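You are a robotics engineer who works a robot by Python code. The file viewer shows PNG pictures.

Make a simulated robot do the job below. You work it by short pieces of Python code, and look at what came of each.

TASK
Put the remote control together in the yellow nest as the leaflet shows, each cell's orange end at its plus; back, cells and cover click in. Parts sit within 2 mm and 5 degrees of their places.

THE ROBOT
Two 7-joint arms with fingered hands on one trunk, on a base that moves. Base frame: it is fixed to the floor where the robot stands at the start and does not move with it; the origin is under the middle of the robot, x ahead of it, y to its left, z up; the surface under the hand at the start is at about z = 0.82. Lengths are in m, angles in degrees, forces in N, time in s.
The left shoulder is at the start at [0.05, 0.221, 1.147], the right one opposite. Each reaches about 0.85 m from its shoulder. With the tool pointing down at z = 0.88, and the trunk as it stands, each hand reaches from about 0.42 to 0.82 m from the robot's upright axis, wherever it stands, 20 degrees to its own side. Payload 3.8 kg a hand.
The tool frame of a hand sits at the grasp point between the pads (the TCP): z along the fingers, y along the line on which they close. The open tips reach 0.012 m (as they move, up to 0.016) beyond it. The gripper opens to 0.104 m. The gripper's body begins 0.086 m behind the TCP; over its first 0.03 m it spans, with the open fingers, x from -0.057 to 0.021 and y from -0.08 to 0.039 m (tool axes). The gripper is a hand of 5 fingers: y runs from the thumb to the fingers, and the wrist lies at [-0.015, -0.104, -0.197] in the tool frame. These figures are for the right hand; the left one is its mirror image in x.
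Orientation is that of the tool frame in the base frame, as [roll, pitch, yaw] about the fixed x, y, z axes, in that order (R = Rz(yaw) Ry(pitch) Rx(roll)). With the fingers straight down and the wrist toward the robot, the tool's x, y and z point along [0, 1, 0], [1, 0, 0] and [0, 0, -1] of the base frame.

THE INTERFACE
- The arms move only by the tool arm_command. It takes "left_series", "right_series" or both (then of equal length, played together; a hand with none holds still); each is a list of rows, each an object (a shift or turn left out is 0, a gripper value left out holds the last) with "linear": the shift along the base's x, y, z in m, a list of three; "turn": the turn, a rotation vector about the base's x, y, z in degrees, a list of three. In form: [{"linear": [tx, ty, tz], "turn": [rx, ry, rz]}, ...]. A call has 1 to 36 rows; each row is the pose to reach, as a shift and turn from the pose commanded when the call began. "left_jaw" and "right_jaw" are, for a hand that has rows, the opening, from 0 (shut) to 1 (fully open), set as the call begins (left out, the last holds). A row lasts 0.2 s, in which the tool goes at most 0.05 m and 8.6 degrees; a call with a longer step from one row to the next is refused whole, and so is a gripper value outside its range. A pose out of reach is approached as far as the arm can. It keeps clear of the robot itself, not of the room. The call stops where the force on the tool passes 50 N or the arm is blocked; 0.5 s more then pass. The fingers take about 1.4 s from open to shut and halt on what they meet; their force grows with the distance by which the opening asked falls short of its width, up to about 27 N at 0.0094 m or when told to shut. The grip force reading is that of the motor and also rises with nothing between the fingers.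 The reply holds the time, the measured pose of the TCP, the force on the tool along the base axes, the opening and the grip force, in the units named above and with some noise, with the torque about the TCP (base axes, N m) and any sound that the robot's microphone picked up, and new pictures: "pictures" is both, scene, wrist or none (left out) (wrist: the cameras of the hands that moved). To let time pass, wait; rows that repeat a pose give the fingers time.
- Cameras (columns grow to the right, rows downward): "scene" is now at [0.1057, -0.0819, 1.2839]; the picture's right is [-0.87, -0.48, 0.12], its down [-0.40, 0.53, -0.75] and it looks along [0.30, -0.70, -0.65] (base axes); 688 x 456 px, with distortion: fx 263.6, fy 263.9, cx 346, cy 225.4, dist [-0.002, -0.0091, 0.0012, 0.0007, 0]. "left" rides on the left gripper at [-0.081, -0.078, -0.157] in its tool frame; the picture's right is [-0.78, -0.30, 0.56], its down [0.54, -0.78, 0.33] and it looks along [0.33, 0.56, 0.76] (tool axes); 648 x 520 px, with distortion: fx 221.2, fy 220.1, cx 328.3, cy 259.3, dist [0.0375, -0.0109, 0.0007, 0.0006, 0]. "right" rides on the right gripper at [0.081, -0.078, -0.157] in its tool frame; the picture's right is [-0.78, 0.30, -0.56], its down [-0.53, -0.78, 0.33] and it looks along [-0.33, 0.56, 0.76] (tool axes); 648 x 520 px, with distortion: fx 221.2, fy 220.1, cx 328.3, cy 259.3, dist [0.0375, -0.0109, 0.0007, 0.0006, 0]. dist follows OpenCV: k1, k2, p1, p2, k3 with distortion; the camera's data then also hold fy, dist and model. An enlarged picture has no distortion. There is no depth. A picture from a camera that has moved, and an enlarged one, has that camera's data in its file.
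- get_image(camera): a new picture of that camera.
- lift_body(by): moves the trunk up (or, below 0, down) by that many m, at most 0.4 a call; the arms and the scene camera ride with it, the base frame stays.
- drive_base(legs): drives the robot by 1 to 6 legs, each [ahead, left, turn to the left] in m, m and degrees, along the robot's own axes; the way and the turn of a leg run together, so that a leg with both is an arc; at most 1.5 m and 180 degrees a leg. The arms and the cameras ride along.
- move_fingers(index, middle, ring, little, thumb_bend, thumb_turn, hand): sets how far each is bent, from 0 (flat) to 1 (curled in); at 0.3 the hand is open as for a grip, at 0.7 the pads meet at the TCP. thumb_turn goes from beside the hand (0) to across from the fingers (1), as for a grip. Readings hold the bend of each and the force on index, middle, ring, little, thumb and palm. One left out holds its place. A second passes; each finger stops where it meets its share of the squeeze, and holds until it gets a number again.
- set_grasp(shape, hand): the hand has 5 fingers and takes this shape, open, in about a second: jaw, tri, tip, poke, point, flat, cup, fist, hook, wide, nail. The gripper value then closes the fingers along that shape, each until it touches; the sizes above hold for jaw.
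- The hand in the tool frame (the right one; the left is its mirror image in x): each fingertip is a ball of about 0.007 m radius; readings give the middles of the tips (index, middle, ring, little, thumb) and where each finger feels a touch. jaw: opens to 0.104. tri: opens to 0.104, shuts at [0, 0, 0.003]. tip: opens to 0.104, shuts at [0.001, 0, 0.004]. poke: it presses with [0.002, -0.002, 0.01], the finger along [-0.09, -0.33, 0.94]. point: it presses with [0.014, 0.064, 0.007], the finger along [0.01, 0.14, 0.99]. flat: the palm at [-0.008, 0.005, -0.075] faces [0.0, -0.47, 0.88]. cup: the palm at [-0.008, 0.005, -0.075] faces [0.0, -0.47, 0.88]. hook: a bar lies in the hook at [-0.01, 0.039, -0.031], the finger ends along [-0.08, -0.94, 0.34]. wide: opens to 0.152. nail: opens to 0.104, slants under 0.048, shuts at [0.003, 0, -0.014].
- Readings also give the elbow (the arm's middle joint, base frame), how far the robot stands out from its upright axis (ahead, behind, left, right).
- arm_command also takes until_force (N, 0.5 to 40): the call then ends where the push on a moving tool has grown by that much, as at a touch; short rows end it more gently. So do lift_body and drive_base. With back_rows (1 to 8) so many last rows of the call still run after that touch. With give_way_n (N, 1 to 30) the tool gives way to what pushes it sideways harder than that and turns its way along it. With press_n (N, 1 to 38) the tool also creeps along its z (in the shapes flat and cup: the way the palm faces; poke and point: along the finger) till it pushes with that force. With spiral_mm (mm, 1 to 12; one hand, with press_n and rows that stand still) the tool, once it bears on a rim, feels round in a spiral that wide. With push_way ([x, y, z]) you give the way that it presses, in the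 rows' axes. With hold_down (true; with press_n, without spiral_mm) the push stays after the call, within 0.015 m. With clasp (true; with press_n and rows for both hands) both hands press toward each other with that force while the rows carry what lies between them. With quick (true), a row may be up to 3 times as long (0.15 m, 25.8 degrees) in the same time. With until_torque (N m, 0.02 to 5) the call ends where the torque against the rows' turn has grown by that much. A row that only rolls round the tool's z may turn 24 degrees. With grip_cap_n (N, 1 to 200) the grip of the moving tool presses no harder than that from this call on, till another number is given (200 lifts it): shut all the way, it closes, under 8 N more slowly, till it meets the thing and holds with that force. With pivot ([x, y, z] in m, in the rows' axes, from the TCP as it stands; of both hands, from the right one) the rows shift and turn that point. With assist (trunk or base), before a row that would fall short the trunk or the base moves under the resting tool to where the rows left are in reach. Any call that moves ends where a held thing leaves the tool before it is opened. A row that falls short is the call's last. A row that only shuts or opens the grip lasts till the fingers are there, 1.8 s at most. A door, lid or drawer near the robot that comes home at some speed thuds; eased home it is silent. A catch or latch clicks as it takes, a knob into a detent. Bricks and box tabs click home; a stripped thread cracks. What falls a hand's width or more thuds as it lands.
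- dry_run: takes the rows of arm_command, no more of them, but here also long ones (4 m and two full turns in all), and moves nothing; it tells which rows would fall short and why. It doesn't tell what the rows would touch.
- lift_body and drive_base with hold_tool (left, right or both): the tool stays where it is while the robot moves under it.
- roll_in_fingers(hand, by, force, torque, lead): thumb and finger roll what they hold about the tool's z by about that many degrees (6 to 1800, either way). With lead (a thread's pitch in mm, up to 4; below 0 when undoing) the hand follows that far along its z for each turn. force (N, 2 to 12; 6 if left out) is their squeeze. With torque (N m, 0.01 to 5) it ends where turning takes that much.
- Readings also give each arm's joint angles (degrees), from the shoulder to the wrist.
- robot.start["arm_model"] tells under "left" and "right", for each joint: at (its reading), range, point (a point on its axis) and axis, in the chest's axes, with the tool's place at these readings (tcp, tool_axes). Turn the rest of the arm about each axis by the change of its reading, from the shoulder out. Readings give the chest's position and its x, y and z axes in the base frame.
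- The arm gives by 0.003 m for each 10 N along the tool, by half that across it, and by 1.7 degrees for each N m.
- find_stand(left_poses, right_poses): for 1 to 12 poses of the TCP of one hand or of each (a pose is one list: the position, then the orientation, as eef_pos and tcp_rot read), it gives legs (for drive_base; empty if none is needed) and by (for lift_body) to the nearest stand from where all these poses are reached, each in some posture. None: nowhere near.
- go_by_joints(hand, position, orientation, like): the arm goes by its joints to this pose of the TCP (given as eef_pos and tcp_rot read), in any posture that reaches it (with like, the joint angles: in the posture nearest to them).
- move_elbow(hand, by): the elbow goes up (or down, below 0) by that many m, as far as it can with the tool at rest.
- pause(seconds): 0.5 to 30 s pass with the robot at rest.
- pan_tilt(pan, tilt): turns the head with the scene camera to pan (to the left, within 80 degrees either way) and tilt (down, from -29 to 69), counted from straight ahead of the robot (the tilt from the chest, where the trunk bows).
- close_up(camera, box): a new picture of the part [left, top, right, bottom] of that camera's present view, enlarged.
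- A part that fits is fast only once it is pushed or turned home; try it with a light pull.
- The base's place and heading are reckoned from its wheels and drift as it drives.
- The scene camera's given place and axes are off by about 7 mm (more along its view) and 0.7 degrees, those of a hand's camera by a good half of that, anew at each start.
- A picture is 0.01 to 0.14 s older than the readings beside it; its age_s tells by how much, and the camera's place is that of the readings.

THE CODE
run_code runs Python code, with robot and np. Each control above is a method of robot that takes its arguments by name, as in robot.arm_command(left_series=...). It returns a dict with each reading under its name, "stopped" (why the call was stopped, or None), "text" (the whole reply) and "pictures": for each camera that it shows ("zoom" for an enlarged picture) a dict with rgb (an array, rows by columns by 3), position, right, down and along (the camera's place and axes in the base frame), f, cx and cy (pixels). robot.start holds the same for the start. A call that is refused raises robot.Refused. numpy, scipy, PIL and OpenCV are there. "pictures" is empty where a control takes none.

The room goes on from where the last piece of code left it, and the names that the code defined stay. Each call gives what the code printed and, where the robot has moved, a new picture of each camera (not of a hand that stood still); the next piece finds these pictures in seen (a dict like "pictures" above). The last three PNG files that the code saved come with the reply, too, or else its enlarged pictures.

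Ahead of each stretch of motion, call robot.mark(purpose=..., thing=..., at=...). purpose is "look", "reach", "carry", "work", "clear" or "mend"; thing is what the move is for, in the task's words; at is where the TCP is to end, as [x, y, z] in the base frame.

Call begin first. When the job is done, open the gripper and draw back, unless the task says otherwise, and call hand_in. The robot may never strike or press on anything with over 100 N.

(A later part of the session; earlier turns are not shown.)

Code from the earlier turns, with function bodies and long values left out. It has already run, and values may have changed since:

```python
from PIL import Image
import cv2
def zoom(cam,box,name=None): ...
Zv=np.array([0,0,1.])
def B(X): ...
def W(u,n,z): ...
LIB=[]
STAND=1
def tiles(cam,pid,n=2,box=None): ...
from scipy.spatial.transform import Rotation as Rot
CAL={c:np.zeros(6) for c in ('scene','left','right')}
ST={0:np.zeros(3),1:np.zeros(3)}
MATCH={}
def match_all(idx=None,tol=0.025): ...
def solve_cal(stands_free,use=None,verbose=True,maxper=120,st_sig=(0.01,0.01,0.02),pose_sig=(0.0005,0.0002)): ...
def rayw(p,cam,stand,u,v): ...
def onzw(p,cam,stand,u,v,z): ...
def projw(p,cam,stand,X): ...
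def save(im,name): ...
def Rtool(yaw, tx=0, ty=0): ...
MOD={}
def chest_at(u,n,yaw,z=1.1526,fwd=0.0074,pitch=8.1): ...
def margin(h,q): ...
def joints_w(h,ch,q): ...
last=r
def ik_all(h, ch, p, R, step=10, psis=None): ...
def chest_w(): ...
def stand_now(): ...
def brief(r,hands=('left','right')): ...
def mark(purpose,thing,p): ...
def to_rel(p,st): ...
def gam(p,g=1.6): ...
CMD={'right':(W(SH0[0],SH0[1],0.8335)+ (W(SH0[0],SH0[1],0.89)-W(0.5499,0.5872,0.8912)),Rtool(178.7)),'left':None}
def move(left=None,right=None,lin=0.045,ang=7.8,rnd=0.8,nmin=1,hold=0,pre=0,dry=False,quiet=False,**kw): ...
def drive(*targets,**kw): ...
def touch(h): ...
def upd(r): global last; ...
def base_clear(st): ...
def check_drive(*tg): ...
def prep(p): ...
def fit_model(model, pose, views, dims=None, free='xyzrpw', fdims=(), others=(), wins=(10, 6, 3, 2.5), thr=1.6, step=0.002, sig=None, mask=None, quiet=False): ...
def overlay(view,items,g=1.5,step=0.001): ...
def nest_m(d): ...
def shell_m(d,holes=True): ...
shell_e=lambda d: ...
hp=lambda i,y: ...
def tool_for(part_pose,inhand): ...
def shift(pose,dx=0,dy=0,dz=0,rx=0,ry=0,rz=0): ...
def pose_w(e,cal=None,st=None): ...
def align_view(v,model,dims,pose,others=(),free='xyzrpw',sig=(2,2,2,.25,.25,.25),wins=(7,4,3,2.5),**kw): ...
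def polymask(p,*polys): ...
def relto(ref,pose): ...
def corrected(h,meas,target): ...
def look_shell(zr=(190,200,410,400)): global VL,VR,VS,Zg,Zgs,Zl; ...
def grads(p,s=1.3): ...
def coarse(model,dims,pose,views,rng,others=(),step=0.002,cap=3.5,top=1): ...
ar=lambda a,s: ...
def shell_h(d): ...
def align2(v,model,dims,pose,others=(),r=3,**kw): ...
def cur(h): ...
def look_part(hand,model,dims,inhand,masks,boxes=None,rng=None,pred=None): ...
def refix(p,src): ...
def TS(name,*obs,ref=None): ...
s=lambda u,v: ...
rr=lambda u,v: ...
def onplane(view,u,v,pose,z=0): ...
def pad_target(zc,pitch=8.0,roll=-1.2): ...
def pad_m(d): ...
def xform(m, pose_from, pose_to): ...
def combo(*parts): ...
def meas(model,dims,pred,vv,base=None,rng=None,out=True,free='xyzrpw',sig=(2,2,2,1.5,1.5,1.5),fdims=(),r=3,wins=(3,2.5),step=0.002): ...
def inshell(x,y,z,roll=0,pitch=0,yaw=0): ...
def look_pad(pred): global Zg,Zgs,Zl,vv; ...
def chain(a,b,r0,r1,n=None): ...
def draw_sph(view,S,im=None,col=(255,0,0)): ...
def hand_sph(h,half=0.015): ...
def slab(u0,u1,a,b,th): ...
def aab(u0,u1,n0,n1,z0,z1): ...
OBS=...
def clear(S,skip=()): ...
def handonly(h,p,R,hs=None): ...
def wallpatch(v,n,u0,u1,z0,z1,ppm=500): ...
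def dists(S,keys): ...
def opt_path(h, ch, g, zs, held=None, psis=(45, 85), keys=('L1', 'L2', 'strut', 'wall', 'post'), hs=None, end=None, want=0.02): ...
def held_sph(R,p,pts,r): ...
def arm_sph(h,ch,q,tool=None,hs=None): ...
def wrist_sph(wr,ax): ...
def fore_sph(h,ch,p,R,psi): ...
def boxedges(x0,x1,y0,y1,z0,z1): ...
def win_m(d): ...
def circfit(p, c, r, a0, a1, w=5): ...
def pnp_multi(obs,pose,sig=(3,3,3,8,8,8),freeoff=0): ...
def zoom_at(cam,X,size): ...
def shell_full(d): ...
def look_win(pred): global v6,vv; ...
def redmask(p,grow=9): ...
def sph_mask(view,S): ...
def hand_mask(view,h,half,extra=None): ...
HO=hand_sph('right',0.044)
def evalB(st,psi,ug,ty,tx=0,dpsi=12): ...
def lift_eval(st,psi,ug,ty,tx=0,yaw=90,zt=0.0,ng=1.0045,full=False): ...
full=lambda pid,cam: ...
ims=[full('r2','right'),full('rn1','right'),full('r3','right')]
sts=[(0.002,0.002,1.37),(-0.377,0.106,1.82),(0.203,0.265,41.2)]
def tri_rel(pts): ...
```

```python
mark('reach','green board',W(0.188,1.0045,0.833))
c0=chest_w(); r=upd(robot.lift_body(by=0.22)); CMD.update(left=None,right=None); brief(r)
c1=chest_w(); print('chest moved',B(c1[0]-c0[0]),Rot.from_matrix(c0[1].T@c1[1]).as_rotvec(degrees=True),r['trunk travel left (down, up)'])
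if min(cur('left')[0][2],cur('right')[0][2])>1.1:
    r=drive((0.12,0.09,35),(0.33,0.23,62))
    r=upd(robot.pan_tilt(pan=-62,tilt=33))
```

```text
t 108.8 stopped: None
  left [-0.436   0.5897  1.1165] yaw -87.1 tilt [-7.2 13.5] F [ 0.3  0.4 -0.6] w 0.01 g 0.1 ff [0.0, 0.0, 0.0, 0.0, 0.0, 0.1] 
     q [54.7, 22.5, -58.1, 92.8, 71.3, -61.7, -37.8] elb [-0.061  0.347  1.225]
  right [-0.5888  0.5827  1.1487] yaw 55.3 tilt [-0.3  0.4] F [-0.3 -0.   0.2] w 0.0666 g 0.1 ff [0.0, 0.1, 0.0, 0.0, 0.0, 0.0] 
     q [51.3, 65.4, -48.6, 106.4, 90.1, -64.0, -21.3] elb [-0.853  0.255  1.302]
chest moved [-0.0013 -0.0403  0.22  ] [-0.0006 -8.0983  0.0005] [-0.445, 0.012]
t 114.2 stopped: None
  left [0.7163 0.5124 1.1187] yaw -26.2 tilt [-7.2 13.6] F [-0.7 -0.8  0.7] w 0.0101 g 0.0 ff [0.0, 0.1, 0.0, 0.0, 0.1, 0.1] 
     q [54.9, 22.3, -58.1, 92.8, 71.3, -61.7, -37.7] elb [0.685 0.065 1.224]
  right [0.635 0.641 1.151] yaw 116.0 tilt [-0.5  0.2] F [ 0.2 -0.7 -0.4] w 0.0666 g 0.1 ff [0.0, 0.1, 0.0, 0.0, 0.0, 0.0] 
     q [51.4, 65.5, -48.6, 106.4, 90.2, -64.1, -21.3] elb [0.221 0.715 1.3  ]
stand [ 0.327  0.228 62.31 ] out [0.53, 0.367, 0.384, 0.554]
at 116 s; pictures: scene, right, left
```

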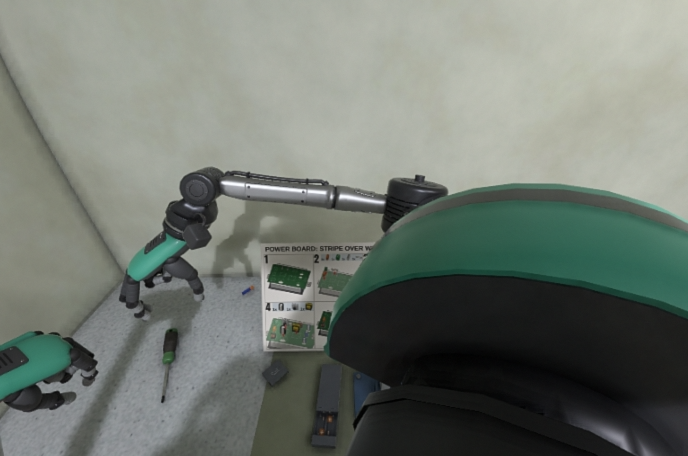

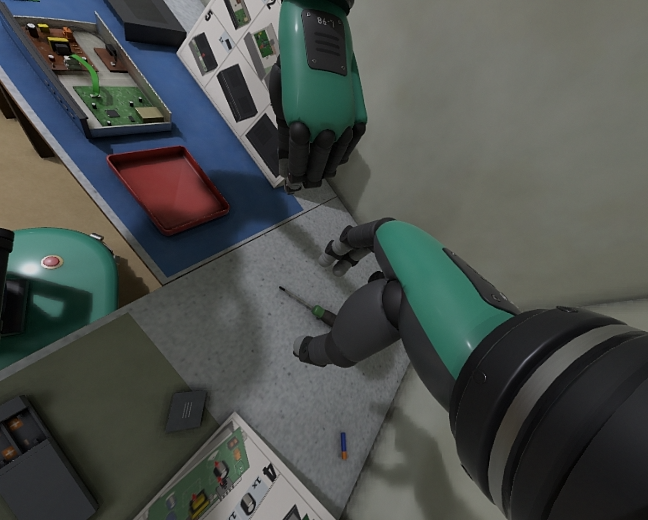

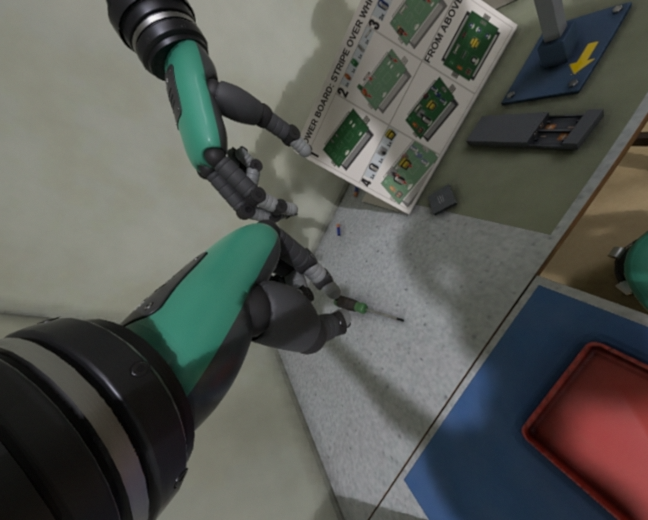

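```python
import time
print(OBS)
print(len(LIB),[(e['cam'],e['stand'],e['pid']) for e in LIB][-20:], ST)
for c in ['scene','left','right']:
    p=robot.get_image(camera=c)['pictures'][c]
    Image.fromarray(cv2.resize(p['rgb'],None,fx=2,fy=2,interpolation=cv2.INTER_CUBIC)).save(c+'_now.png')
```

```text
{'L1': (array([0.3445, 0.8377, 0.9512]), array([[ 1.   ,  0.   ,  0.   ],
       [ 0.   ,  0.5  ,  0.866],
       [ 0.   ,  0.866, -0.5  ]]), array([0.2105, 0.153 , 0.0025])), 'L2': (array([-0.1505,  0.8652,  0.9513]), array([[ 1.    ,  0.    ,  0.    ],
       [ 0.    ,  0.4926,  0.8703],
       [ 0.    ,  0.8703, -0.4926]]), array([0.2095, 0.1523, 0.0025])), 'L3': (array([-0.6675,  0.8547,  0.9527]), array([[ 1.    ,  0.    ,  0.    ],
       [ 0.    ,  0.5007,  0.8656],
       [ 0.    ,  0.8656, -0.5007]]), array([0.2125, 0.1548, 0.0025])), 'strut': (array([0.345 , 0.9008, 0.9112]), array([[ 1.    ,  0.    ,  0.    ],
       [ 0.    , -0.389 ,  0.9212],
       [ 0.    ,  0.9212,  0.389 ]]), array([0.13  , 0.0977, 0.003 ])), 'wall': (array([0.   , 1.287, 1.   ]), array([[1., 0., 0.],
       [0., 1., 0.],
       [0., 0., 1.]]), array([2.   , 0.213, 1.   ])), 'post': (array([0.234, 0.648, 0.885]), array([[1., 0., 0.],
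       [0., 1., 0.],
       [0., 0., 1.]]), array([0.016, 0.016, 0.065])), 'postfoot': (array([0.235 , 0.6485, 0.8425]), array([[1., 0., 0.],
       [0., 1., 0.],
       [0., 0., 1.]]), array([0.025 , 0.0235, 0.0225])), 'horn': (array([-0.1425,  0.6775,  0.88  ]), array([[1., 0., 0.],
       [0., 1., 0.],
       [0., 0., 1.]]), array([0.0275, 0.0275, 0.06  ])), 'L4': (array([0.915, 0.16 , 0.955]), array([[1., 0., 0.],
       [0., 1., 0.],
       [0., 0., 1.]]), array([0.085, 0.26 , 0.135]))}
133 [('scene', 3, 'sn1'), ('left', 3, 'ln1'), ('left', 3, 'ln1'), ('left', 3, 'ln1'), ('left', 3, 'ln1'), ('left', 3, 'ln1'), ('left', 3, 'ln1'), ('left', 3, 'ln1'), ('left', 3, 'ln1'), ('left', 3, 'ln1'), ('right', 3, 'rn1'), ('right', 3, 'rn1'), ('right', 3, 'rn1'), ('right', 3, 'rn1'), ('right', 3, 'rn1'), ('scene', 3, 'sn1'), ('left', 3, 'ln1'), ('left', 3, 'ln1'), ('scene', 3, 'sn2'), ('scene', 3, 'sn2')] {0: array([0., 0., 0.]), 1: array([ 0.0001, -0.0007,  0.0091]), 2: array([0.0017, 0.0033, 0.0071]), 3: array([ 0.0033, -0.0006,  0.0037]), 4: array([0.0027, 0.002 , 0.0037])}
at 116 s; pictures: scene_now.png, left_now.png, right_now.png
```

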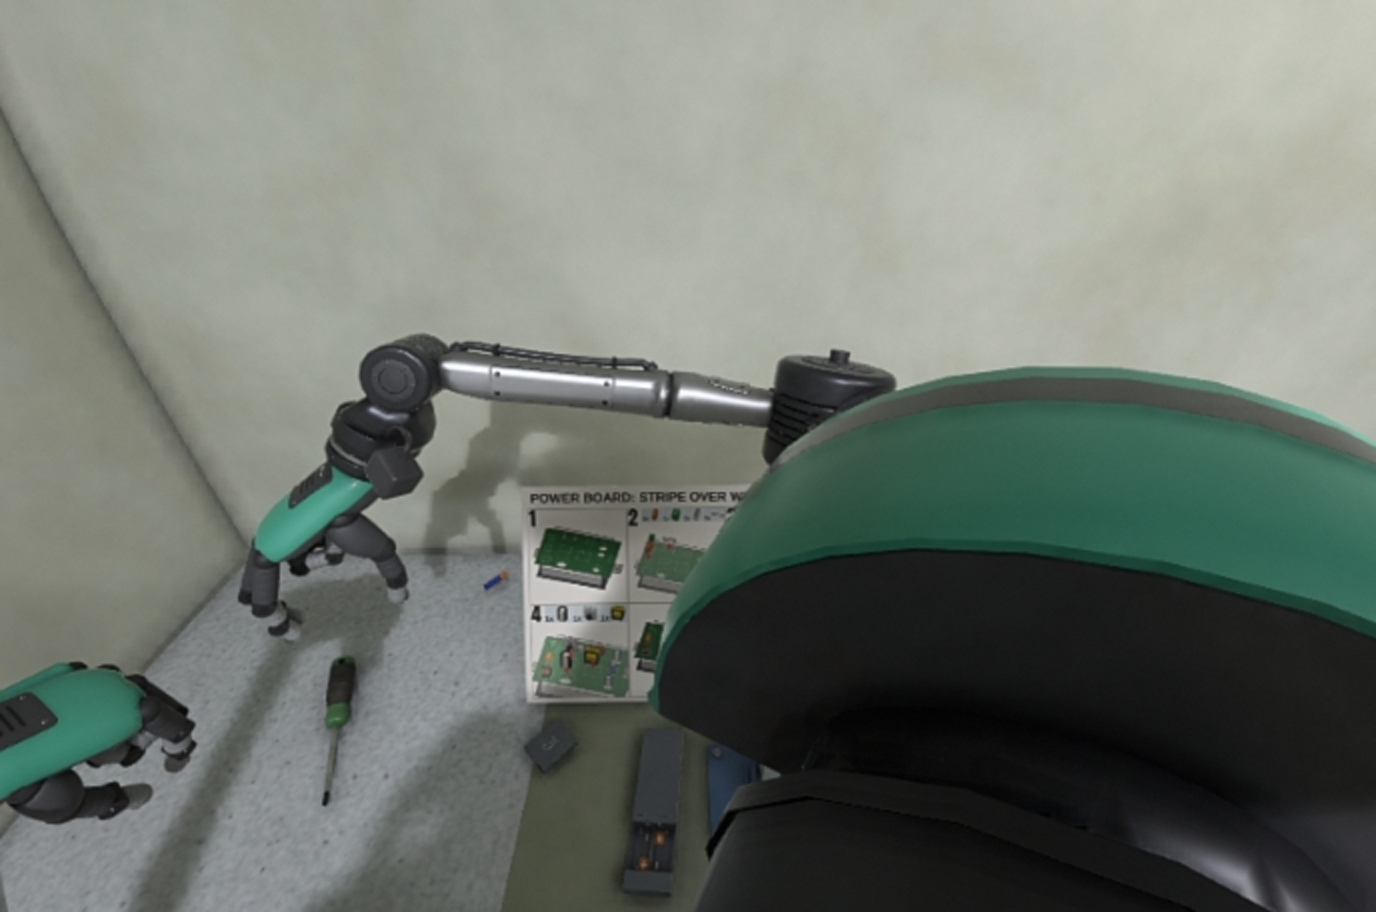

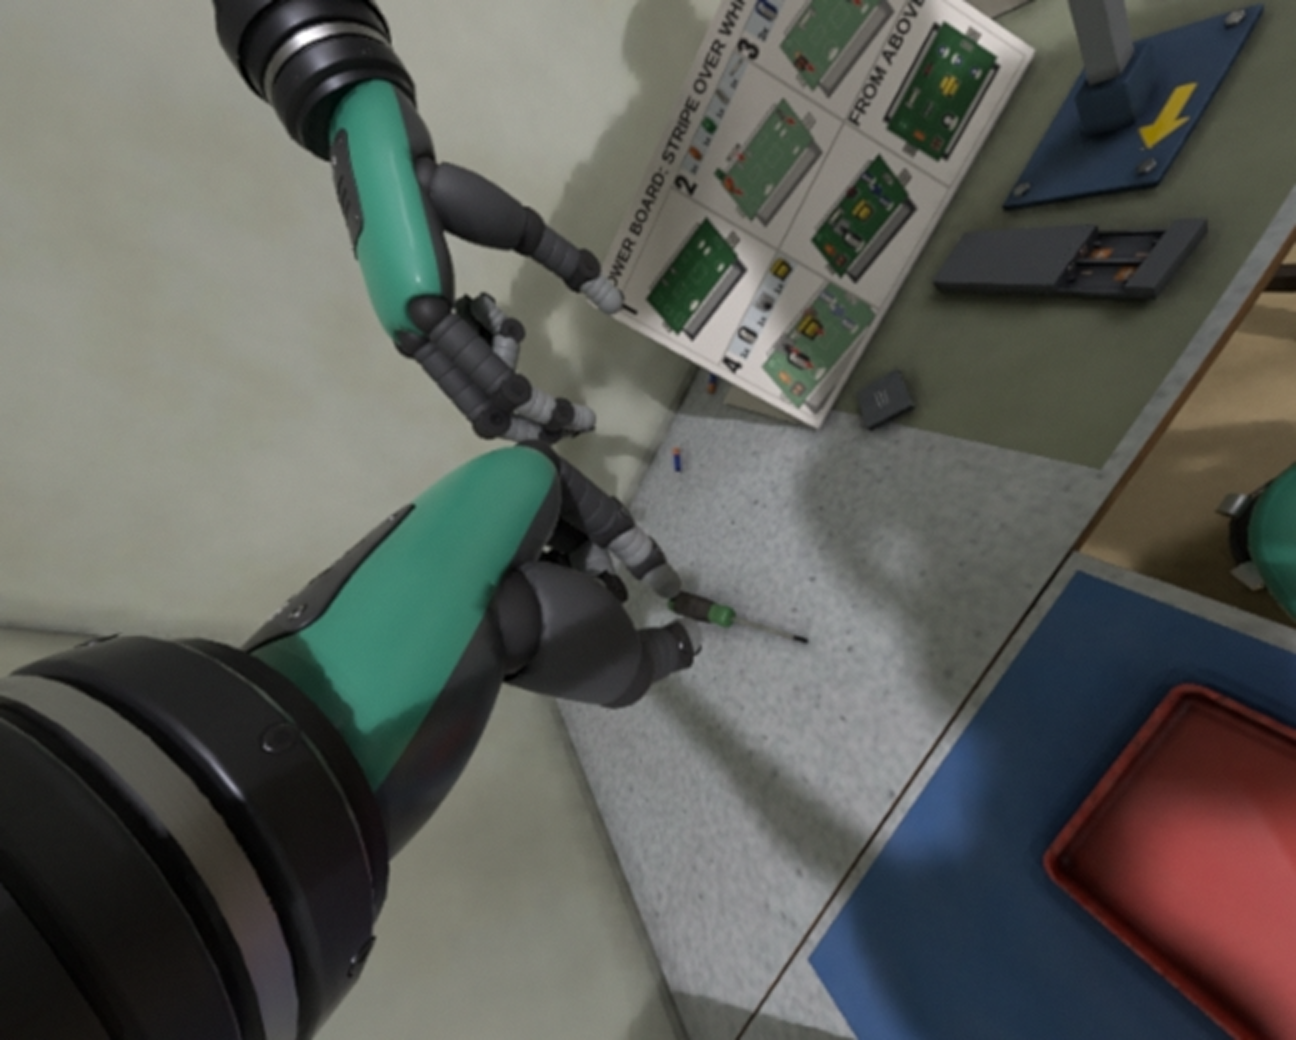

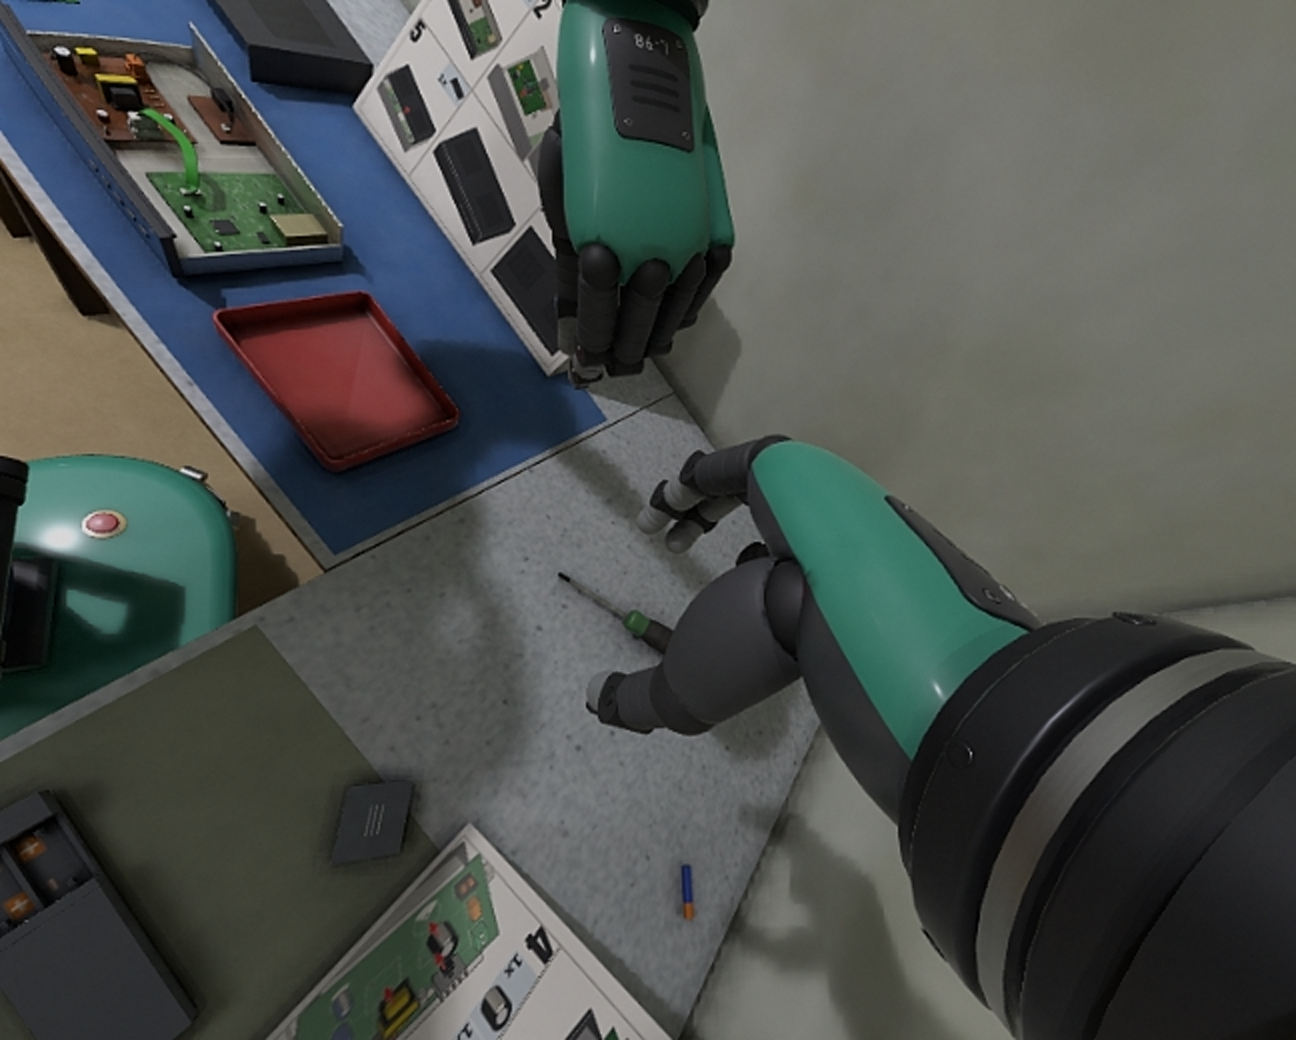

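```python
t0=time.time()
n0=len(LIB)
tiles('scene','sp1',2,box=(130,215,430,456))
tiles('left','lp1',2,box=(300,0,648,280))
tiles('left','lp1',1,box=(300,240,648,520))
tiles('right','rp1',2,box=(0,240,360,520))
tiles('right','rp1',2,box=(0,0,360,280))
match_all(tol=0.04)
print(time.time()-t0,[(i,j,len(m[0])) for (i,j),m in MATCH.items() if m is not None and j>=n0 and i<n0])
```

```text
22.69459295272827 [(0, 133, 8), (0, 134, 10), (0, 137, 6), (0, 139, 10), (1, 133, 6), (1, 135, 14), (1, 141, 14), (1, 143, 6), (1, 149, 8), (2, 141, 7), (2, 149, 6), (3, 133, 14), (3, 134, 13), (3, 137, 26), (3, 139, 15), (3, 145, 10), (4, 133, 10), (4, 134, 21), (4, 137, 31), (4, 138, 6), (4, 139, 16), (4, 145, 6), (4, 147, 23), (5, 133, 38), (5, 134, 67), (5, 135, 8), (5, 136, 6), (5, 137, 151), (5, 138, 21), (5, 139, 55), (5, 144, 6), (5, 145, 12), (6, 133, 7), (6, 134, 14), (6, 137, 43), (6, 139, 9), (7, 134, 52), (7, 137, 120), (8, 137, 7), (10, 134, 36), (10, 136, 11), (10, 137, 184), (10, 138, 24), (10, 139, 21), (10, 144, 9), (13, 136, 10), (13, 139, 12), (13, 144, 6), (20, 137, 11), (20, 138, 10), (23, 136, 6), (34, 137, 7), (35, 134, 71), (35, 137, 174), (35, 138, 30), (37, 135, 44), (37, 136, 10), (37, 137, 17), (37, 141, 7), (37, 143, 10), (37, 144, 6), (40, 133, 6), (40, 134, 7), (42, 134, 12), (42, 137, 19), (43, 135, 7), (43, 137, 16), (43, 138, 6), (46, 136, 20), (47, 133, 8), (47, 135, 9), (47, 143, 16), (47, 145, 26), (47, 149, 7), (48, 134, 17), (48, 137, 24), (49, 137, 53), (49, 139, 8), (49, 141, 14), (49, 149, 8), (51, 133, 12), (51, 134, 7), (51, 145, 43), (52, 134, 10), (52, 144, 16), (52, 145, 51), (53, 133, 23), (53, 135, 6), (53, 145, 12), (54, 133, 15), (54, 135, 9), (54, 136, 9), (54, 143, 6), (54, 145, 57), (55, 136, 7), (55, 144, 19), (55, 145, 33), (56, 135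, 12), (56, 143, 33), (56, 149, 10), (59, 136, 7), (60, 135, 6), (60, 141, 6), (61, 137, 46), (62, 134, 29), (62, 137, 31), (62, 139, 21), (63, 139, 14), (63, 141, 17), (63, 143, 20), (63, 145, 19), (64, 137, 114), (64, 139, 71), (64, 145, 9), (65, 137, 71), (66, 143, 9), (67, 137, 123), (67, 138, 11), (67, 139, 9), (68, 137, 69), (68, 138, 21), (73, 133, 6), (74, 141, 7), (76, 133, 24), (76, 145, 17), (81, 145, 9), (82, 143, 6), (86, 143, 8), (88, 133, 36), (88, 134, 31), (88, 135, 21), (88, 136, 13), (88, 139, 126), (88, 143, 10), (88, 144, 9), (88, 145, 52), (89, 133, 25), (89, 134, 17), (89, 135, 7), (89, 136, 9), (89, 139, 85), (89, 145, 55), (90, 133, 10), (90, 134, 10), (90, 136, 8), (90, 139, 29), (90, 145, 23), (91, 135, 8), (93, 139, 6), (94, 133, 21), (94, 135, 8), (94, 139, 54), (94, 141, 12), (94, 143, 14), (94, 145, 61), (94, 149, 7), (95, 133, 23), (95, 139, 18), (95, 145, 13), (96, 133, 13), (96, 134, 11), (96, 139, 35), (96, 144, 6), (96, 145, 118), (97, 133, 6), (97, 135, 17), (97, 139, 29), (97, 141, 15), (97, 143, 14), (97, 145, 9), (98, 139, 13), (99, 139, 6), (99, 145, 9), (101, 135, 6), (104, 134, 16), (104, 137, 14), (105, 137, 23), (106, 137, 15), (108, 137, 16), (108, 138, 16), (123, 137, 7), (131, 134, 19), (131, 137, 160), (131, 138, 15), (131, 139, 7)]
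at 116 s; pictures: 452_zoom.png, 453_zoom.png, 454_zoom.png
```

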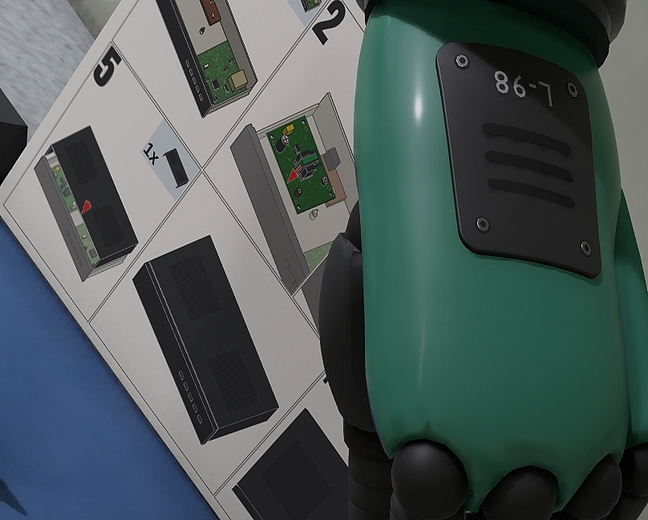

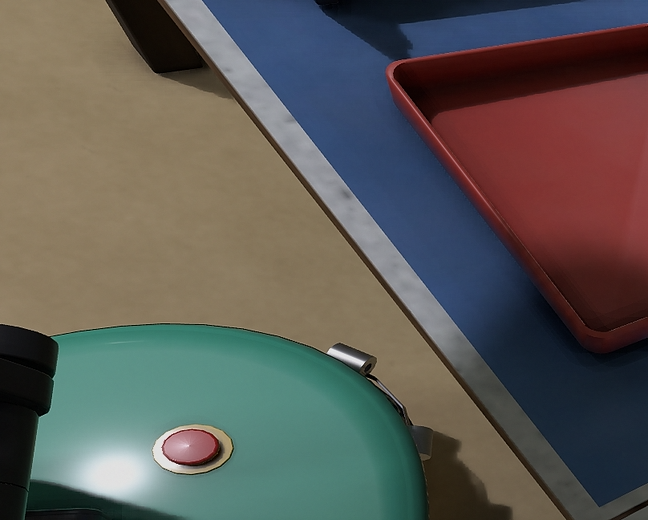

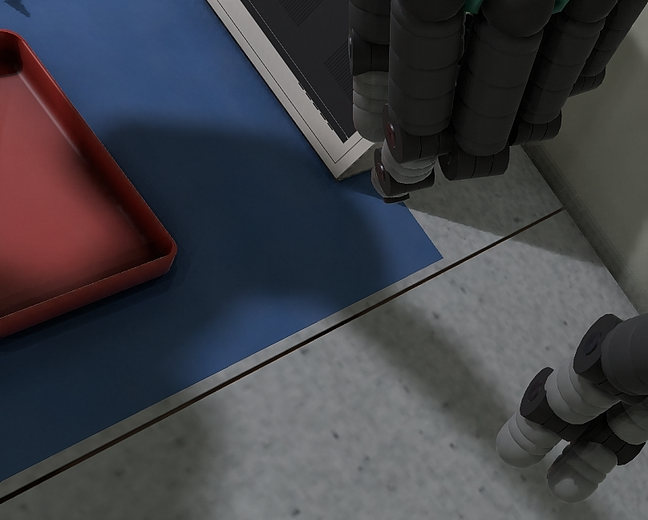

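```python
t0=time.time()
CAL_old={k:v.copy() for k,v in CAL.items()}; ST_old={k:v.copy() for k,v in ST.items()}
_=solve_cal([1,2,3,4],maxper=50)
print(time.time()-t0)
for k in CAL: print(k,np.degrees(CAL[k][:3]-CAL_old[k][:3]).round(3),((CAL[k][3:]-CAL_old[k][3:])*1000).round(2))
for k in ST: print(k,((ST[k]-ST_old[k])*[1000,1000,57.3]).round(2))
print(stand_now()); CMD.update(left=None,right=None); brief(last)
```

```text
scene rot deg [-0.08 -0.13  0.05] mm [-2.2  6.  16.5] sd [0.02 0.02 0.01] [0.2 0.3 0.2]
left rot deg [ 0.15 -0.21  0.17] mm [-0.   0.   5.5] sd [0.02 0.02 0.02] [0.3 0.2 0.3]
right rot deg [-0.18 -0.18 -0.02] mm [2.  1.2 1.5] sd [0.02 0.02 0.02] [0.3 0.2 0.3]
{1: (np.float64(0.5), np.float64(-0.2), np.float64(0.56)), 2: (np.float64(0.6), np.float64(3.1), np.float64(0.39)), 3: (np.float64(3.6), np.float64(0.0), np.float64(0.29)), 4: (np.float64(-1.5), np.float64(0.2), np.float64(-0.55))}
n 21341 median px 0.1887372371186115 pose dev max 0.10161831194942328 0.00098319337129743
18.832660675048828
scene [-0.018  0.088  0.009] [-0.5   1.58  2.52]
left [0.06  0.063 0.053] [1.97 0.39 2.18]
right [-0.118  0.02   0.053] [-1.42 -0.14  2.  ]
0 [0. 0. 0.]
1 [0.35 0.47 0.04]
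2 [-1.09 -0.14 -0.01]
3 [0.29 0.59 0.08]
4 [-4.29 -1.79 -0.76]
(np.float64(0.32223729353400193), np.float64(0.22804537623518012), np.float64(61.451902156867234))
t 115.9 stopped: None
  left [0.7091 0.5182 1.1183] yaw -27.0 tilt [-7.2 13.5] F [-0.6 -0.3  0.5] w 0.0101 g 0.0 ff [0.0, 0.1, 0.0, 0.0, 0.0, 0.1] 
     q [54.9, 22.3, -58.1, 92.8, 71.3, -61.7, -37.7] elb [0.683 0.07  1.224]
  right [0.6266 0.6462 1.1501] yaw 115.3 tilt [-0.4  0.3] F [-0.4 -0.4 -0.4] w 0.0666 g 0.0 ff [0.0, 0.0, 0.0, 0.0, 0.0, 0.0] 
     q [51.4, 65.5, -48.6, 106.4, 90.2, -64.1, -21.3] elb [0.21  0.71  1.298]
at 116 s; pictures: none, as the robot has not moved
```

```python
st=stand_now()
chn=chest_w(); print('chest',B(chn[0]),'shoulder',B(chn[0]+chn[1]@MOD['right']['pt'][1]))
def ch_lift(l): # l: lift above standard
    s=np.clip(l/0.22,-2,1); return chest_at(*st,z=1.1526+l,fwd=0.0074-0.040*s,pitch=8.1*(1-s))
for l in (0.22,0.11,0):
    c=ch_lift(l); print(l,B(c[0]+c[1]@MOD['right']['pt'][1]))
def evalp(l,u,n,z,ty,psi,tx=0,yaw=90,hs=None):
    c=ch_lift(l); R=Rtool(yaw,tx,ty); p=W(u,n,z); wr=p+R@np.array([-0.015,-0.104,-0.197]); L=np.linalg.norm(wr-c[0]-c[1]@MOD['right']['pt'][1])
    Hn=handonly('right',p,R,HO if hs is None else hs); F=fore_sph('right',c,p,R,psi)
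    return L,[round(1000*dists(Hn,(k,)).min()) for k in ('L1','L2','wall')],[round(1000*dists(F,(k,)).min()) for k in ('L1','L2','wall')]
for ug in (0.175,0.182,0.188):
  for psi in (20,50,80):
    print('ug',ug,'psi',psi)
    for l,z in ((0.22,1.13),(0.05,0.96),(0.01,0.92),(0,0.89),(0,0.86),(0,0.833)):
        L,a,b=evalp(l,ug,1.0045,z,-2.5,psi); print('   ',l,z,round(L,4),a,b)
```

```text
chest [0.2947 0.2125 1.3747] shoulder [0.2249 0.4259 1.3749]
0.22 [0.2229 0.4256 1.3729]
0.11 [0.2404 0.4351 1.2601]
0 [0.2577 0.4445 1.1473]
ug 0.175 psi 20
    0.22 1.13 0.6064 [92, 92, 14] [209, 211, 35]
    0.05 0.96 0.5994 [37, 34, 14] [44, 44, 35]
    0.01 0.92 0.598 [23, 17, 14] [19, 13, 35]
    0 0.89 0.5993 [24, 11, 14] [15, 7, 34]
    0 0.86 0.6031 [30, 10, 14] [10, 11, 33]
    0 0.833 0.6077 [38, 14, 14] [6, 14, 32]
ug 0.175 psi 50
    0.22 1.13 0.6064 [92, 92, 14] [219, 215, 36]
    0.05 0.96 0.5994 [37, 34, 14] [59, 47, 36]
    0.01 0.92 0.598 [23, 17, 14] [34, 11, 36]
    0 0.89 0.5993 [24, 11, 14] [28, -1, 35]
    0 0.86 0.6031 [30, 10, 14] [25, 2, 34]
    0 0.833 0.6077 [38, 14, 14] [20, 6, 33]
ug 0.175 psi 80
    0.22 1.13 0.6064 [92, 92, 14] [231, 215, 35]
    0.05 0.96 0.5994 [37, 34, 14] [73, 54, 35]
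    0.01 0.92 0.598 [23, 17, 14] [45, 16, 35]
    0 0.89 0.5993 [24, 11, 14] [35, -4, 35]
    0 0.86 0.6031 [30, 10, 14] [32, -2, 34]
    0 0.833 0.6077 [38, 14, 14] [27, 0, 32]
ug 0.182 psi 20
    0.22 1.13 0.6047 [91, 97, 14] [207, 211, 35]
    0.05 0.96 0.5974 [32, 39, 14] [40, 46, 35]
    0.01 0.92 0.5959 [16, 23, 14] [14, 17, 35]
    0 0.89 0.5972 [18, 18, 14] [9, 13, 35]
    0 0.86 0.6009 [24, 17, 14] [5, 16, 34]
    0 0.833 0.6056 [33, 20, 14] [2, 19, 32]
ug 0.182 psi 50
    0.22 1.13 0.6047 [91, 97, 14] [218, 215, 36]
    0.05 0.96 0.5974 [32, 39, 14] [56, 48, 36]
    0.01 0.92 0.5959 [16, 23, 14] [29, 14, 36]
    0 0.89 0.5972 [18, 18, 14] [24, 5, 35]
    0 0.86 0.6009 [24, 17, 14] [20, 7, 35]
    0 0.833 0.6056 [33, 20, 14] [16, 10, 33]
ug 0.182 psi 80
    0.22 1.13 0.6047 [91, 97, 14] [230, 215, 35]
    0.05 0.96 0.5974 [32, 39, 14] [70, 55, 36]
    0.01 0.92 0.5959 [16, 23, 14] [41, 18, 35]
    0 0.89 0.5972 [18, 18, 14] [31, 1, 35]
    0 0.86 0.6009 [24, 17, 14] [27, 3, 34]
    0 0.833 0.6056 [33, 20, 14] [23, 5, 33]
ug 0.188 psi 20
    0.22 1.13 0.6033 [91, 101, 14] [205, 211, 36]
    0.05 0.96 0.5957 [28, 43, 14] [37, 48, 36]
    0.01 0.92 0.5941 [10, 28, 14] [10, 21, 36]
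    0 0.89 0.5954 [12, 24, 14] [5, 18, 35]
    0 0.86 0.5992 [20, 23, 14] [1, 21, 34]
    0 0.833 0.6038 [29, 26, 14] [-2, 24, 33]
ug 0.188 psi 50
    0.22 1.13 0.6033 [91, 101, 14] [216, 215, 36]
    0.05 0.96 0.5957 [28, 43, 14] [53, 50, 36]
    0.01 0.92 0.5941 [10, 28, 14] [25, 17, 36]
    0 0.89 0.5954 [12, 24, 14] [20, 10, 36]
    0 0.86 0.5992 [20, 23, 14] [16, 12, 35]
    0 0.833 0.6038 [29, 26, 14] [12, 15, 34]
ug 0.188 psi 80
    0.22 1.13 0.6033 [91, 101, 14] [229, 215, 36]
    0.05 0.96 0.5957 [28, 43, 14] [67, 57, 36]
    0.01 0.92 0.5941 [10, 28, 14] [38, 21, 36]
    0 0.89 0.5954 [12, 24, 14] [27, 6, 35]
    0 0.86 0.5992 [20, 23, 14] [24, 7, 34]
    0 0.833 0.6038 [29, 26, 14] [20, 9, 33]
at 116 s; pictures: none, as the robot has not moved
```

```python
RP=Rtool(90,0,-2.5)
hov=(W(0.186,0.995,1.135),RP)
_=move(right=[hov],dry=True)
for psi,q in ik_all('right',chest_w(),*hov,psis=(0,20,40,60,80,100)):
    if q[5]<0: print(psi,q.round(0),margin('right',q).min().round(0))
print(MOD['right']['rng'])
```

```text
rows 14 every row is in reach
0 [  25.   59.   62.   46.   39. -110.  -92.] 5.0
20 [  11.   63.   56.   46.   59. -105.  -87.] 10.0
40 [ -5.  68.  52.  46.  78. -98. -84.] 17.0
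60 [ 156.  107. -128.   46.   97.  -91.  -84.] 14.0
60 [-24.  73.  52.  46.  97. -91. -84.] 24.0
80 [ 129.  102. -121.   46.  116.  -84.  -86.] 26.0
80 [-51.  78.  59.  46. 116. -84. -86.] 15.0
100 [ 88.  99. -99.  46. 135. -78. -90.] 29.0
[[ -66.  170.]
 [ -23.  147.]
 [-147.  147.]
 [   2.  144.]
 [-164.  164.]
 [-115.  115.]
 [-172.  172.]]
at 116 s; pictures: scene
```

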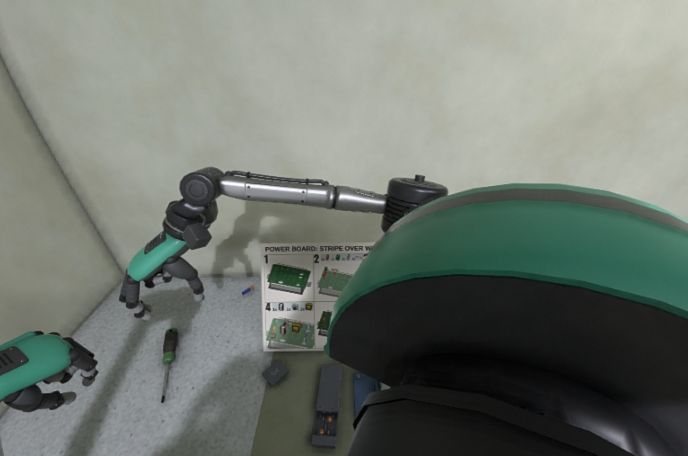

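```python
mark('reach','green board',W(0.188,1.0045,0.833))
upd(robot.set_grasp(shape='tip',hand='right'))
CMD.update(left=None,right=None)
r=move(right=[hov],right_jaw=0.85,grip_cap_n=5)
touch('right')
def psi_of(h):
    c=chest_w(); P=joints_w(h,c,np.array(last[h+'_joint angles'])); d=P[5]-P[1]; L=np.linalg.norm(d); dn=d/L; dw=-Zv+dn*dn[2]; dw/=np.linalg.norm(dw); sd=np.cross(dn,dw)*(1 if h=='left' else -1); e=P[3]-P[1]
    return np.degrees(np.arctan2(e@sd,e@dw)),L
print(psi_of('right'), last['chest position'], last['trunk travel left (down, up)'])
```

```text
t 120.1 stopped: None
  right [0.1873 0.9928 1.1349] yaw 90.2 tilt [-0.1 -2.1] F [ 0.7  0.1 -0.9] w 0.0943 g 4.8 ff [0.0, 0.0, 0.1, 0.0, 0.0, 0.0] 
     q [49.9, 100.3, -75.0, 46.6, 150.6, -74.3, -94.4] elb [0.076 0.676 1.395]
  > right joints allow a turn about the tool's z of: [110.0, -10.0]
right tips [[0.001, 0.0404, 0.0074], [-0.0092, -0.0027, -0.0574], [-0.0244, -0.0053, -0.0643], [-0.0373, -0.0062, -0.0686], [-0.0006, -0.0475, 0.0042]] []
(np.float64(115.22254293036306), np.float64(0.5929556124946777)) [0.3533, -0.0917, 1.3747] [-0.443, 0.013]
at 120 s; pictures: scene, right
```

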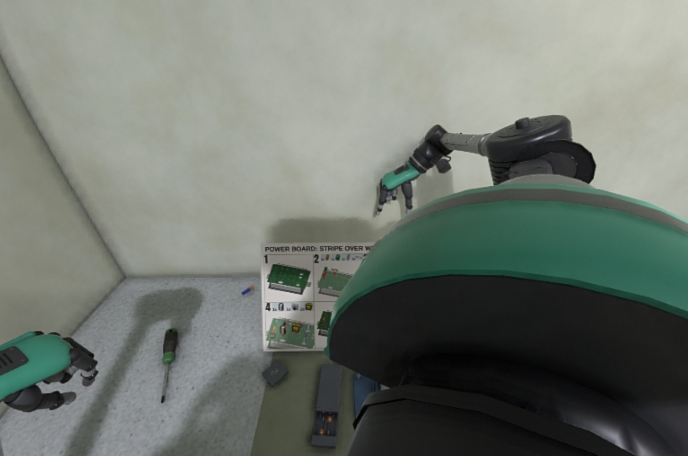

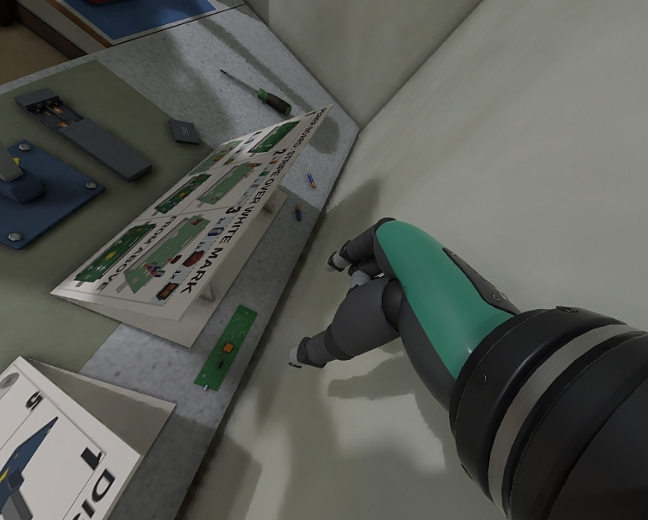

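```python
n0=len(LIB)
tiles('right','rp2',2,box=(0,260,324,520))
tiles('right','rp2',2,box=(0,40,360,300))
match_all(tol=0.02)
print([(i,j,len(m[0])) for (i,j),m in MATCH.items() if m is not None and j>=n0 and i<n0 and len(m[0])>15])
zp=zoom_at('right',W(0.163,1.0045,0.822),110); save(gam(zp,1.5),'pcb1')
zg=zoom('right',[60,290,230,470]); save(gam(zg,1.3),'gap1')
for ug in (0.165,0.175,0.182,0.188,0.195):
  for psi in (100,115,130,150,170):
    print('ug',ug,'psi',psi,[evalp(l,ug,1.0045,z,-2.5,psi)[2][:2] for l,z in ((0.05,0.96),(0.01,0.92),(0,0.89),(0,0.86),(0,0.833))])
```

```text
[(60, 155, 20)]
ug 0.165 psi 100 [[84, 59], [56, 20], [44, -6], [38, -10], [33, -7]]
ug 0.165 psi 115 [[87, 63], [58, 24], [44, -2], [37, -10], [32, -6]]
ug 0.165 psi 130 [[90, 64], [59, 28], [43, 2], [34, -8], [29, -4]]
ug 0.165 psi 150 [[91, 63], [59, 32], [41, 8], [29, -4], [24, 0]]
ug 0.165 psi 170 [[91, 62], [57, 36], [36, 13], [22, 0], [17, 4]]
ug 0.175 psi 100 [[80, 60], [51, 22], [37, -1], [33, -3], [28, 0]]
ug 0.175 psi 115 [[84, 64], [53, 27], [38, 3], [31, -2], [27, 1]]
ug 0.175 psi 130 [[87, 64], [55, 31], [37, 8], [28, 0], [24, 3]]
ug 0.175 psi 150 [[89, 63], [55, 36], [35, 14], [23, 4], [18, 7]]
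ug 0.175 psi 170 [[88, 62], [54, 39], [32, 19], [16, 9], [10, 12]]
ug 0.182 psi 100 [[77, 62], [47, 24], [33, 4], [28, 2], [24, 5]]
ug 0.182 psi 115 [[81, 65], [50, 29], [34, 8], [27, 3], [23, 6]]
ug 0.182 psi 130 [[85, 64], [52, 34], [34, 12], [24, 5], [20, 8]]
ug 0.182 psi 150 [[87, 64], [53, 39], [32, 18], [19, 9], [13, 12]]
ug 0.182 psi 170 [[87, 63], [52, 40], [29, 23], [12, 15], [6, 18]]
ug 0.188 psi 100 [[75, 63], [44, 27], [29, 8], [24, 7], [21, 9]]
ug 0.188 psi 115 [[80, 66], [47, 32], [30, 12], [23, 8], [19, 10]]
ug 0.188 psi 130 [[83, 65], [49, 36], [30, 16], [20, 10], [16, 12]]
ug 0.188 psi 150 [[86, 64], [51, 42], [29, 23], [15, 14], [9, 17]]
ug 0.188 psi 170 [[86, 64], [50, 41], [27, 28], [8, 20], [1, 23]]
ug 0.195 psi 100 [[73, 65], [41, 30], [25, 13], [20, 12], [16, 14]]
ug 0.195 psi 115 [[78, 67], [44, 35], [26, 16], [18, 13], [15, 15]]
ug 0.195 psi 130 [[81, 66], [47, 40], [27, 21], [15, 15], [11, 18]]
ug 0.195 psi 150 [[84, 66], [49, 43], [26, 28], [10, 20], [4, 23]]
ug 0.195 psi 170 [[85, 66], [49, 43], [25, 33], [5, 26], [-4, 29]]
at 120 s; pictures: pcb1.png, gap1.png
```

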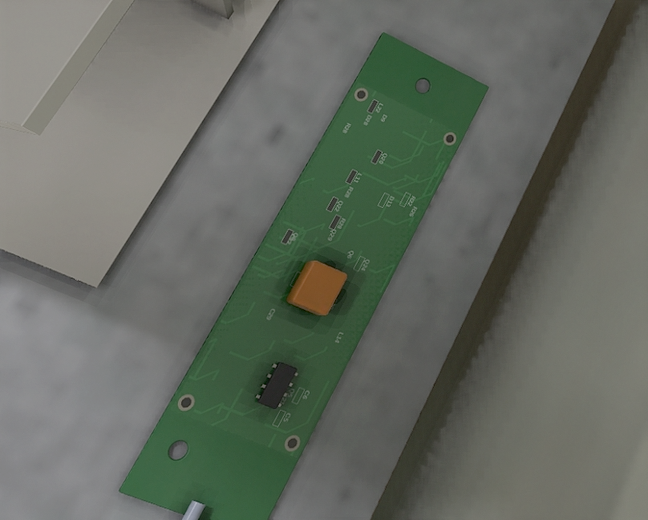

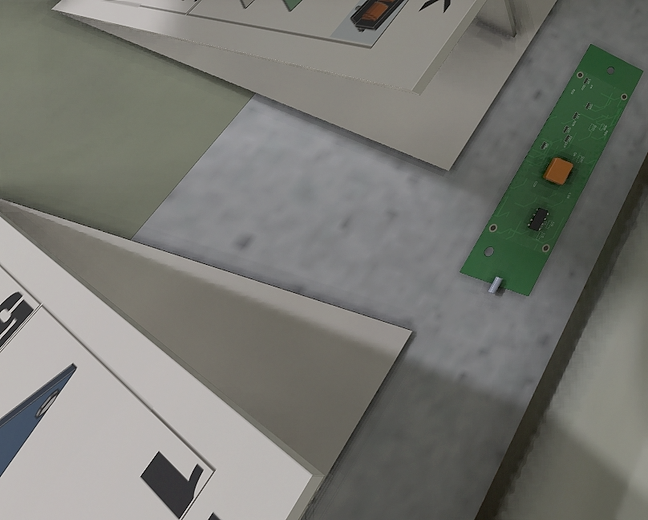

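```python
def oz(p,cam,u,v,z,name=''):
    b=B(onzw(p,cam,STAND,u,v,z)); print(name,(b*1000).round(1)); return b
oz(zg,'right',417,90,1.085,'L1 top'); oz(zg,'right',310,472,1.085,'L2 top f'); oz(zg,'right',322,476,1.083,'L2 top b')
oz(zg,'right',52,10,0.822,'L1 bottom'); oz(zg,'right',449,169,0.822,'L1 base'); oz(zg,'right',412,331,0.822,'L2 base')
oz(zg,'right',647,155,0.8197,'edge');oz(zg,'right',475,519,0.8197,'edge')
for uv in ((384,33),(488,88),(119,491)): oz(zp,'right',*uv,0.8213,'corner')
oz(zg,'right',528,295,0.8213,'corner')
oz(zp,'right',423,85,0.8213,'hole'); oz(zp,'right',178,450,0.8213,'hole'); oz(zp,'right',319,288,0.8303,'block'); oz(zp,'right',277,385,0.8243,'chip')
print(B(pose_w(dict(p=zp,cam='right',stand=STAND))[1]))
zb=zoom_at('right',W(0.15,1.0045,0.825),45); save(gam(zb,1.5),'blk1')
zs=zoom('scene',[330,110,520,236]); save(gam(zs,1.2),'sc1')
```

```text
L1 top [ 133.4  910.1 1085. ]
L2 top f [  60.2  936.7 1085. ]
L2 top b [  59.6  939.5 1083. ]
L1 bottom [131.8 759.8 822. ]
L1 base [134.  951.1 822. ]
L2 base [ 58.9 980.  822. ]
edge [ 186.6 1056.2  819.7]
edge [  -6.8 1057.5  819.7]
corner [234.2 985.6 821.3]
corner [ 234.1 1026.4  821.3]
corner [ 90.  986.1 821.3]
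corner [  90.6 1027.1  821.3]
hole [ 224.9 1005.8  821.3]
hole [103.7 994.8 821.3]
block [ 155.1 1006.1  830.3]
chip [ 127.6 1010.3  824.3]
[0.1092 0.9087 1.2897]
at 120 s; pictures: blk1.png, sc1.png
```

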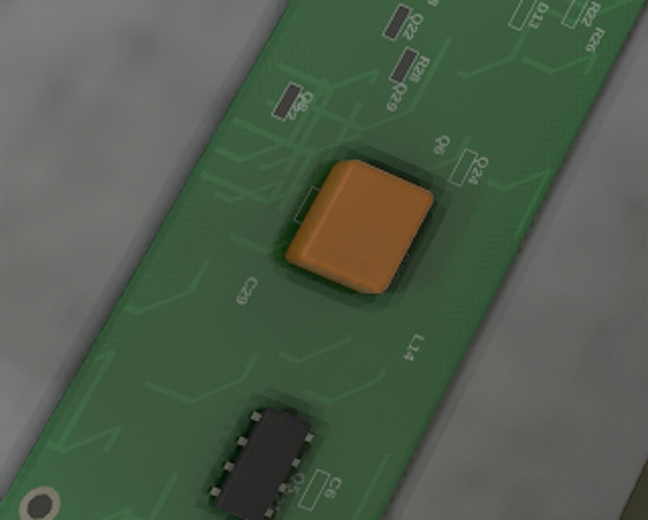

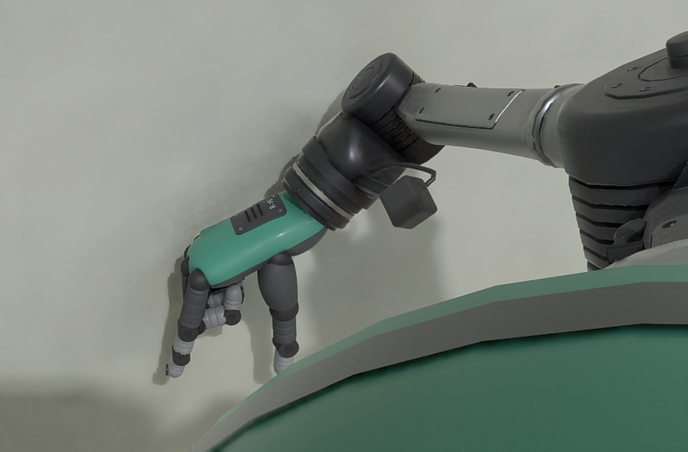

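```python
def draw_sph(p,cam,S,scale=2,col=(255,255,0),g=1.4):
    im=cv2.resize(np.ascontiguousarray(gam(p,g)),None,fx=scale,fy=scale,interpolation=cv2.INTER_CUBIC)
    R,t=pose_w(dict(p=p,cam=cam,stand=STAND)); uv=projw(p,cam,STAND,S[:,:3]); zc=((S[:,:3]-t)@R)[:,2]
    for (a,b),r_,z in zip(uv,S[:,3],zc):
        if z>0.03: cv2.circle(im,(int((a+0.5)*scale),int((b+0.5)*scale)),int(p['f']*r_/z*scale),col,1)
    return im
A_=arm_sph('right',chest_w(),np.array(last['right_joint angles']),cur('right'),HO)
save(draw_sph(zs,'scene',np.vstack([A_['hand'][::2],A_['hand'][-8:],A_['wrist'][::3],A_['fore'][::2]])),'ov1')
print(B(A_['wrist'][:,:3].mean(0)), clear(A_))
r=robot.get_image(camera='right'); print(r['text'][:600])
```

```text
[0.0828 1.0004 1.334 ] (np.float64(0.02562725599299177), 'wall', array([0.205, 1.037, 1.173]))
taken
at 120 s; pictures: ov1.png
```

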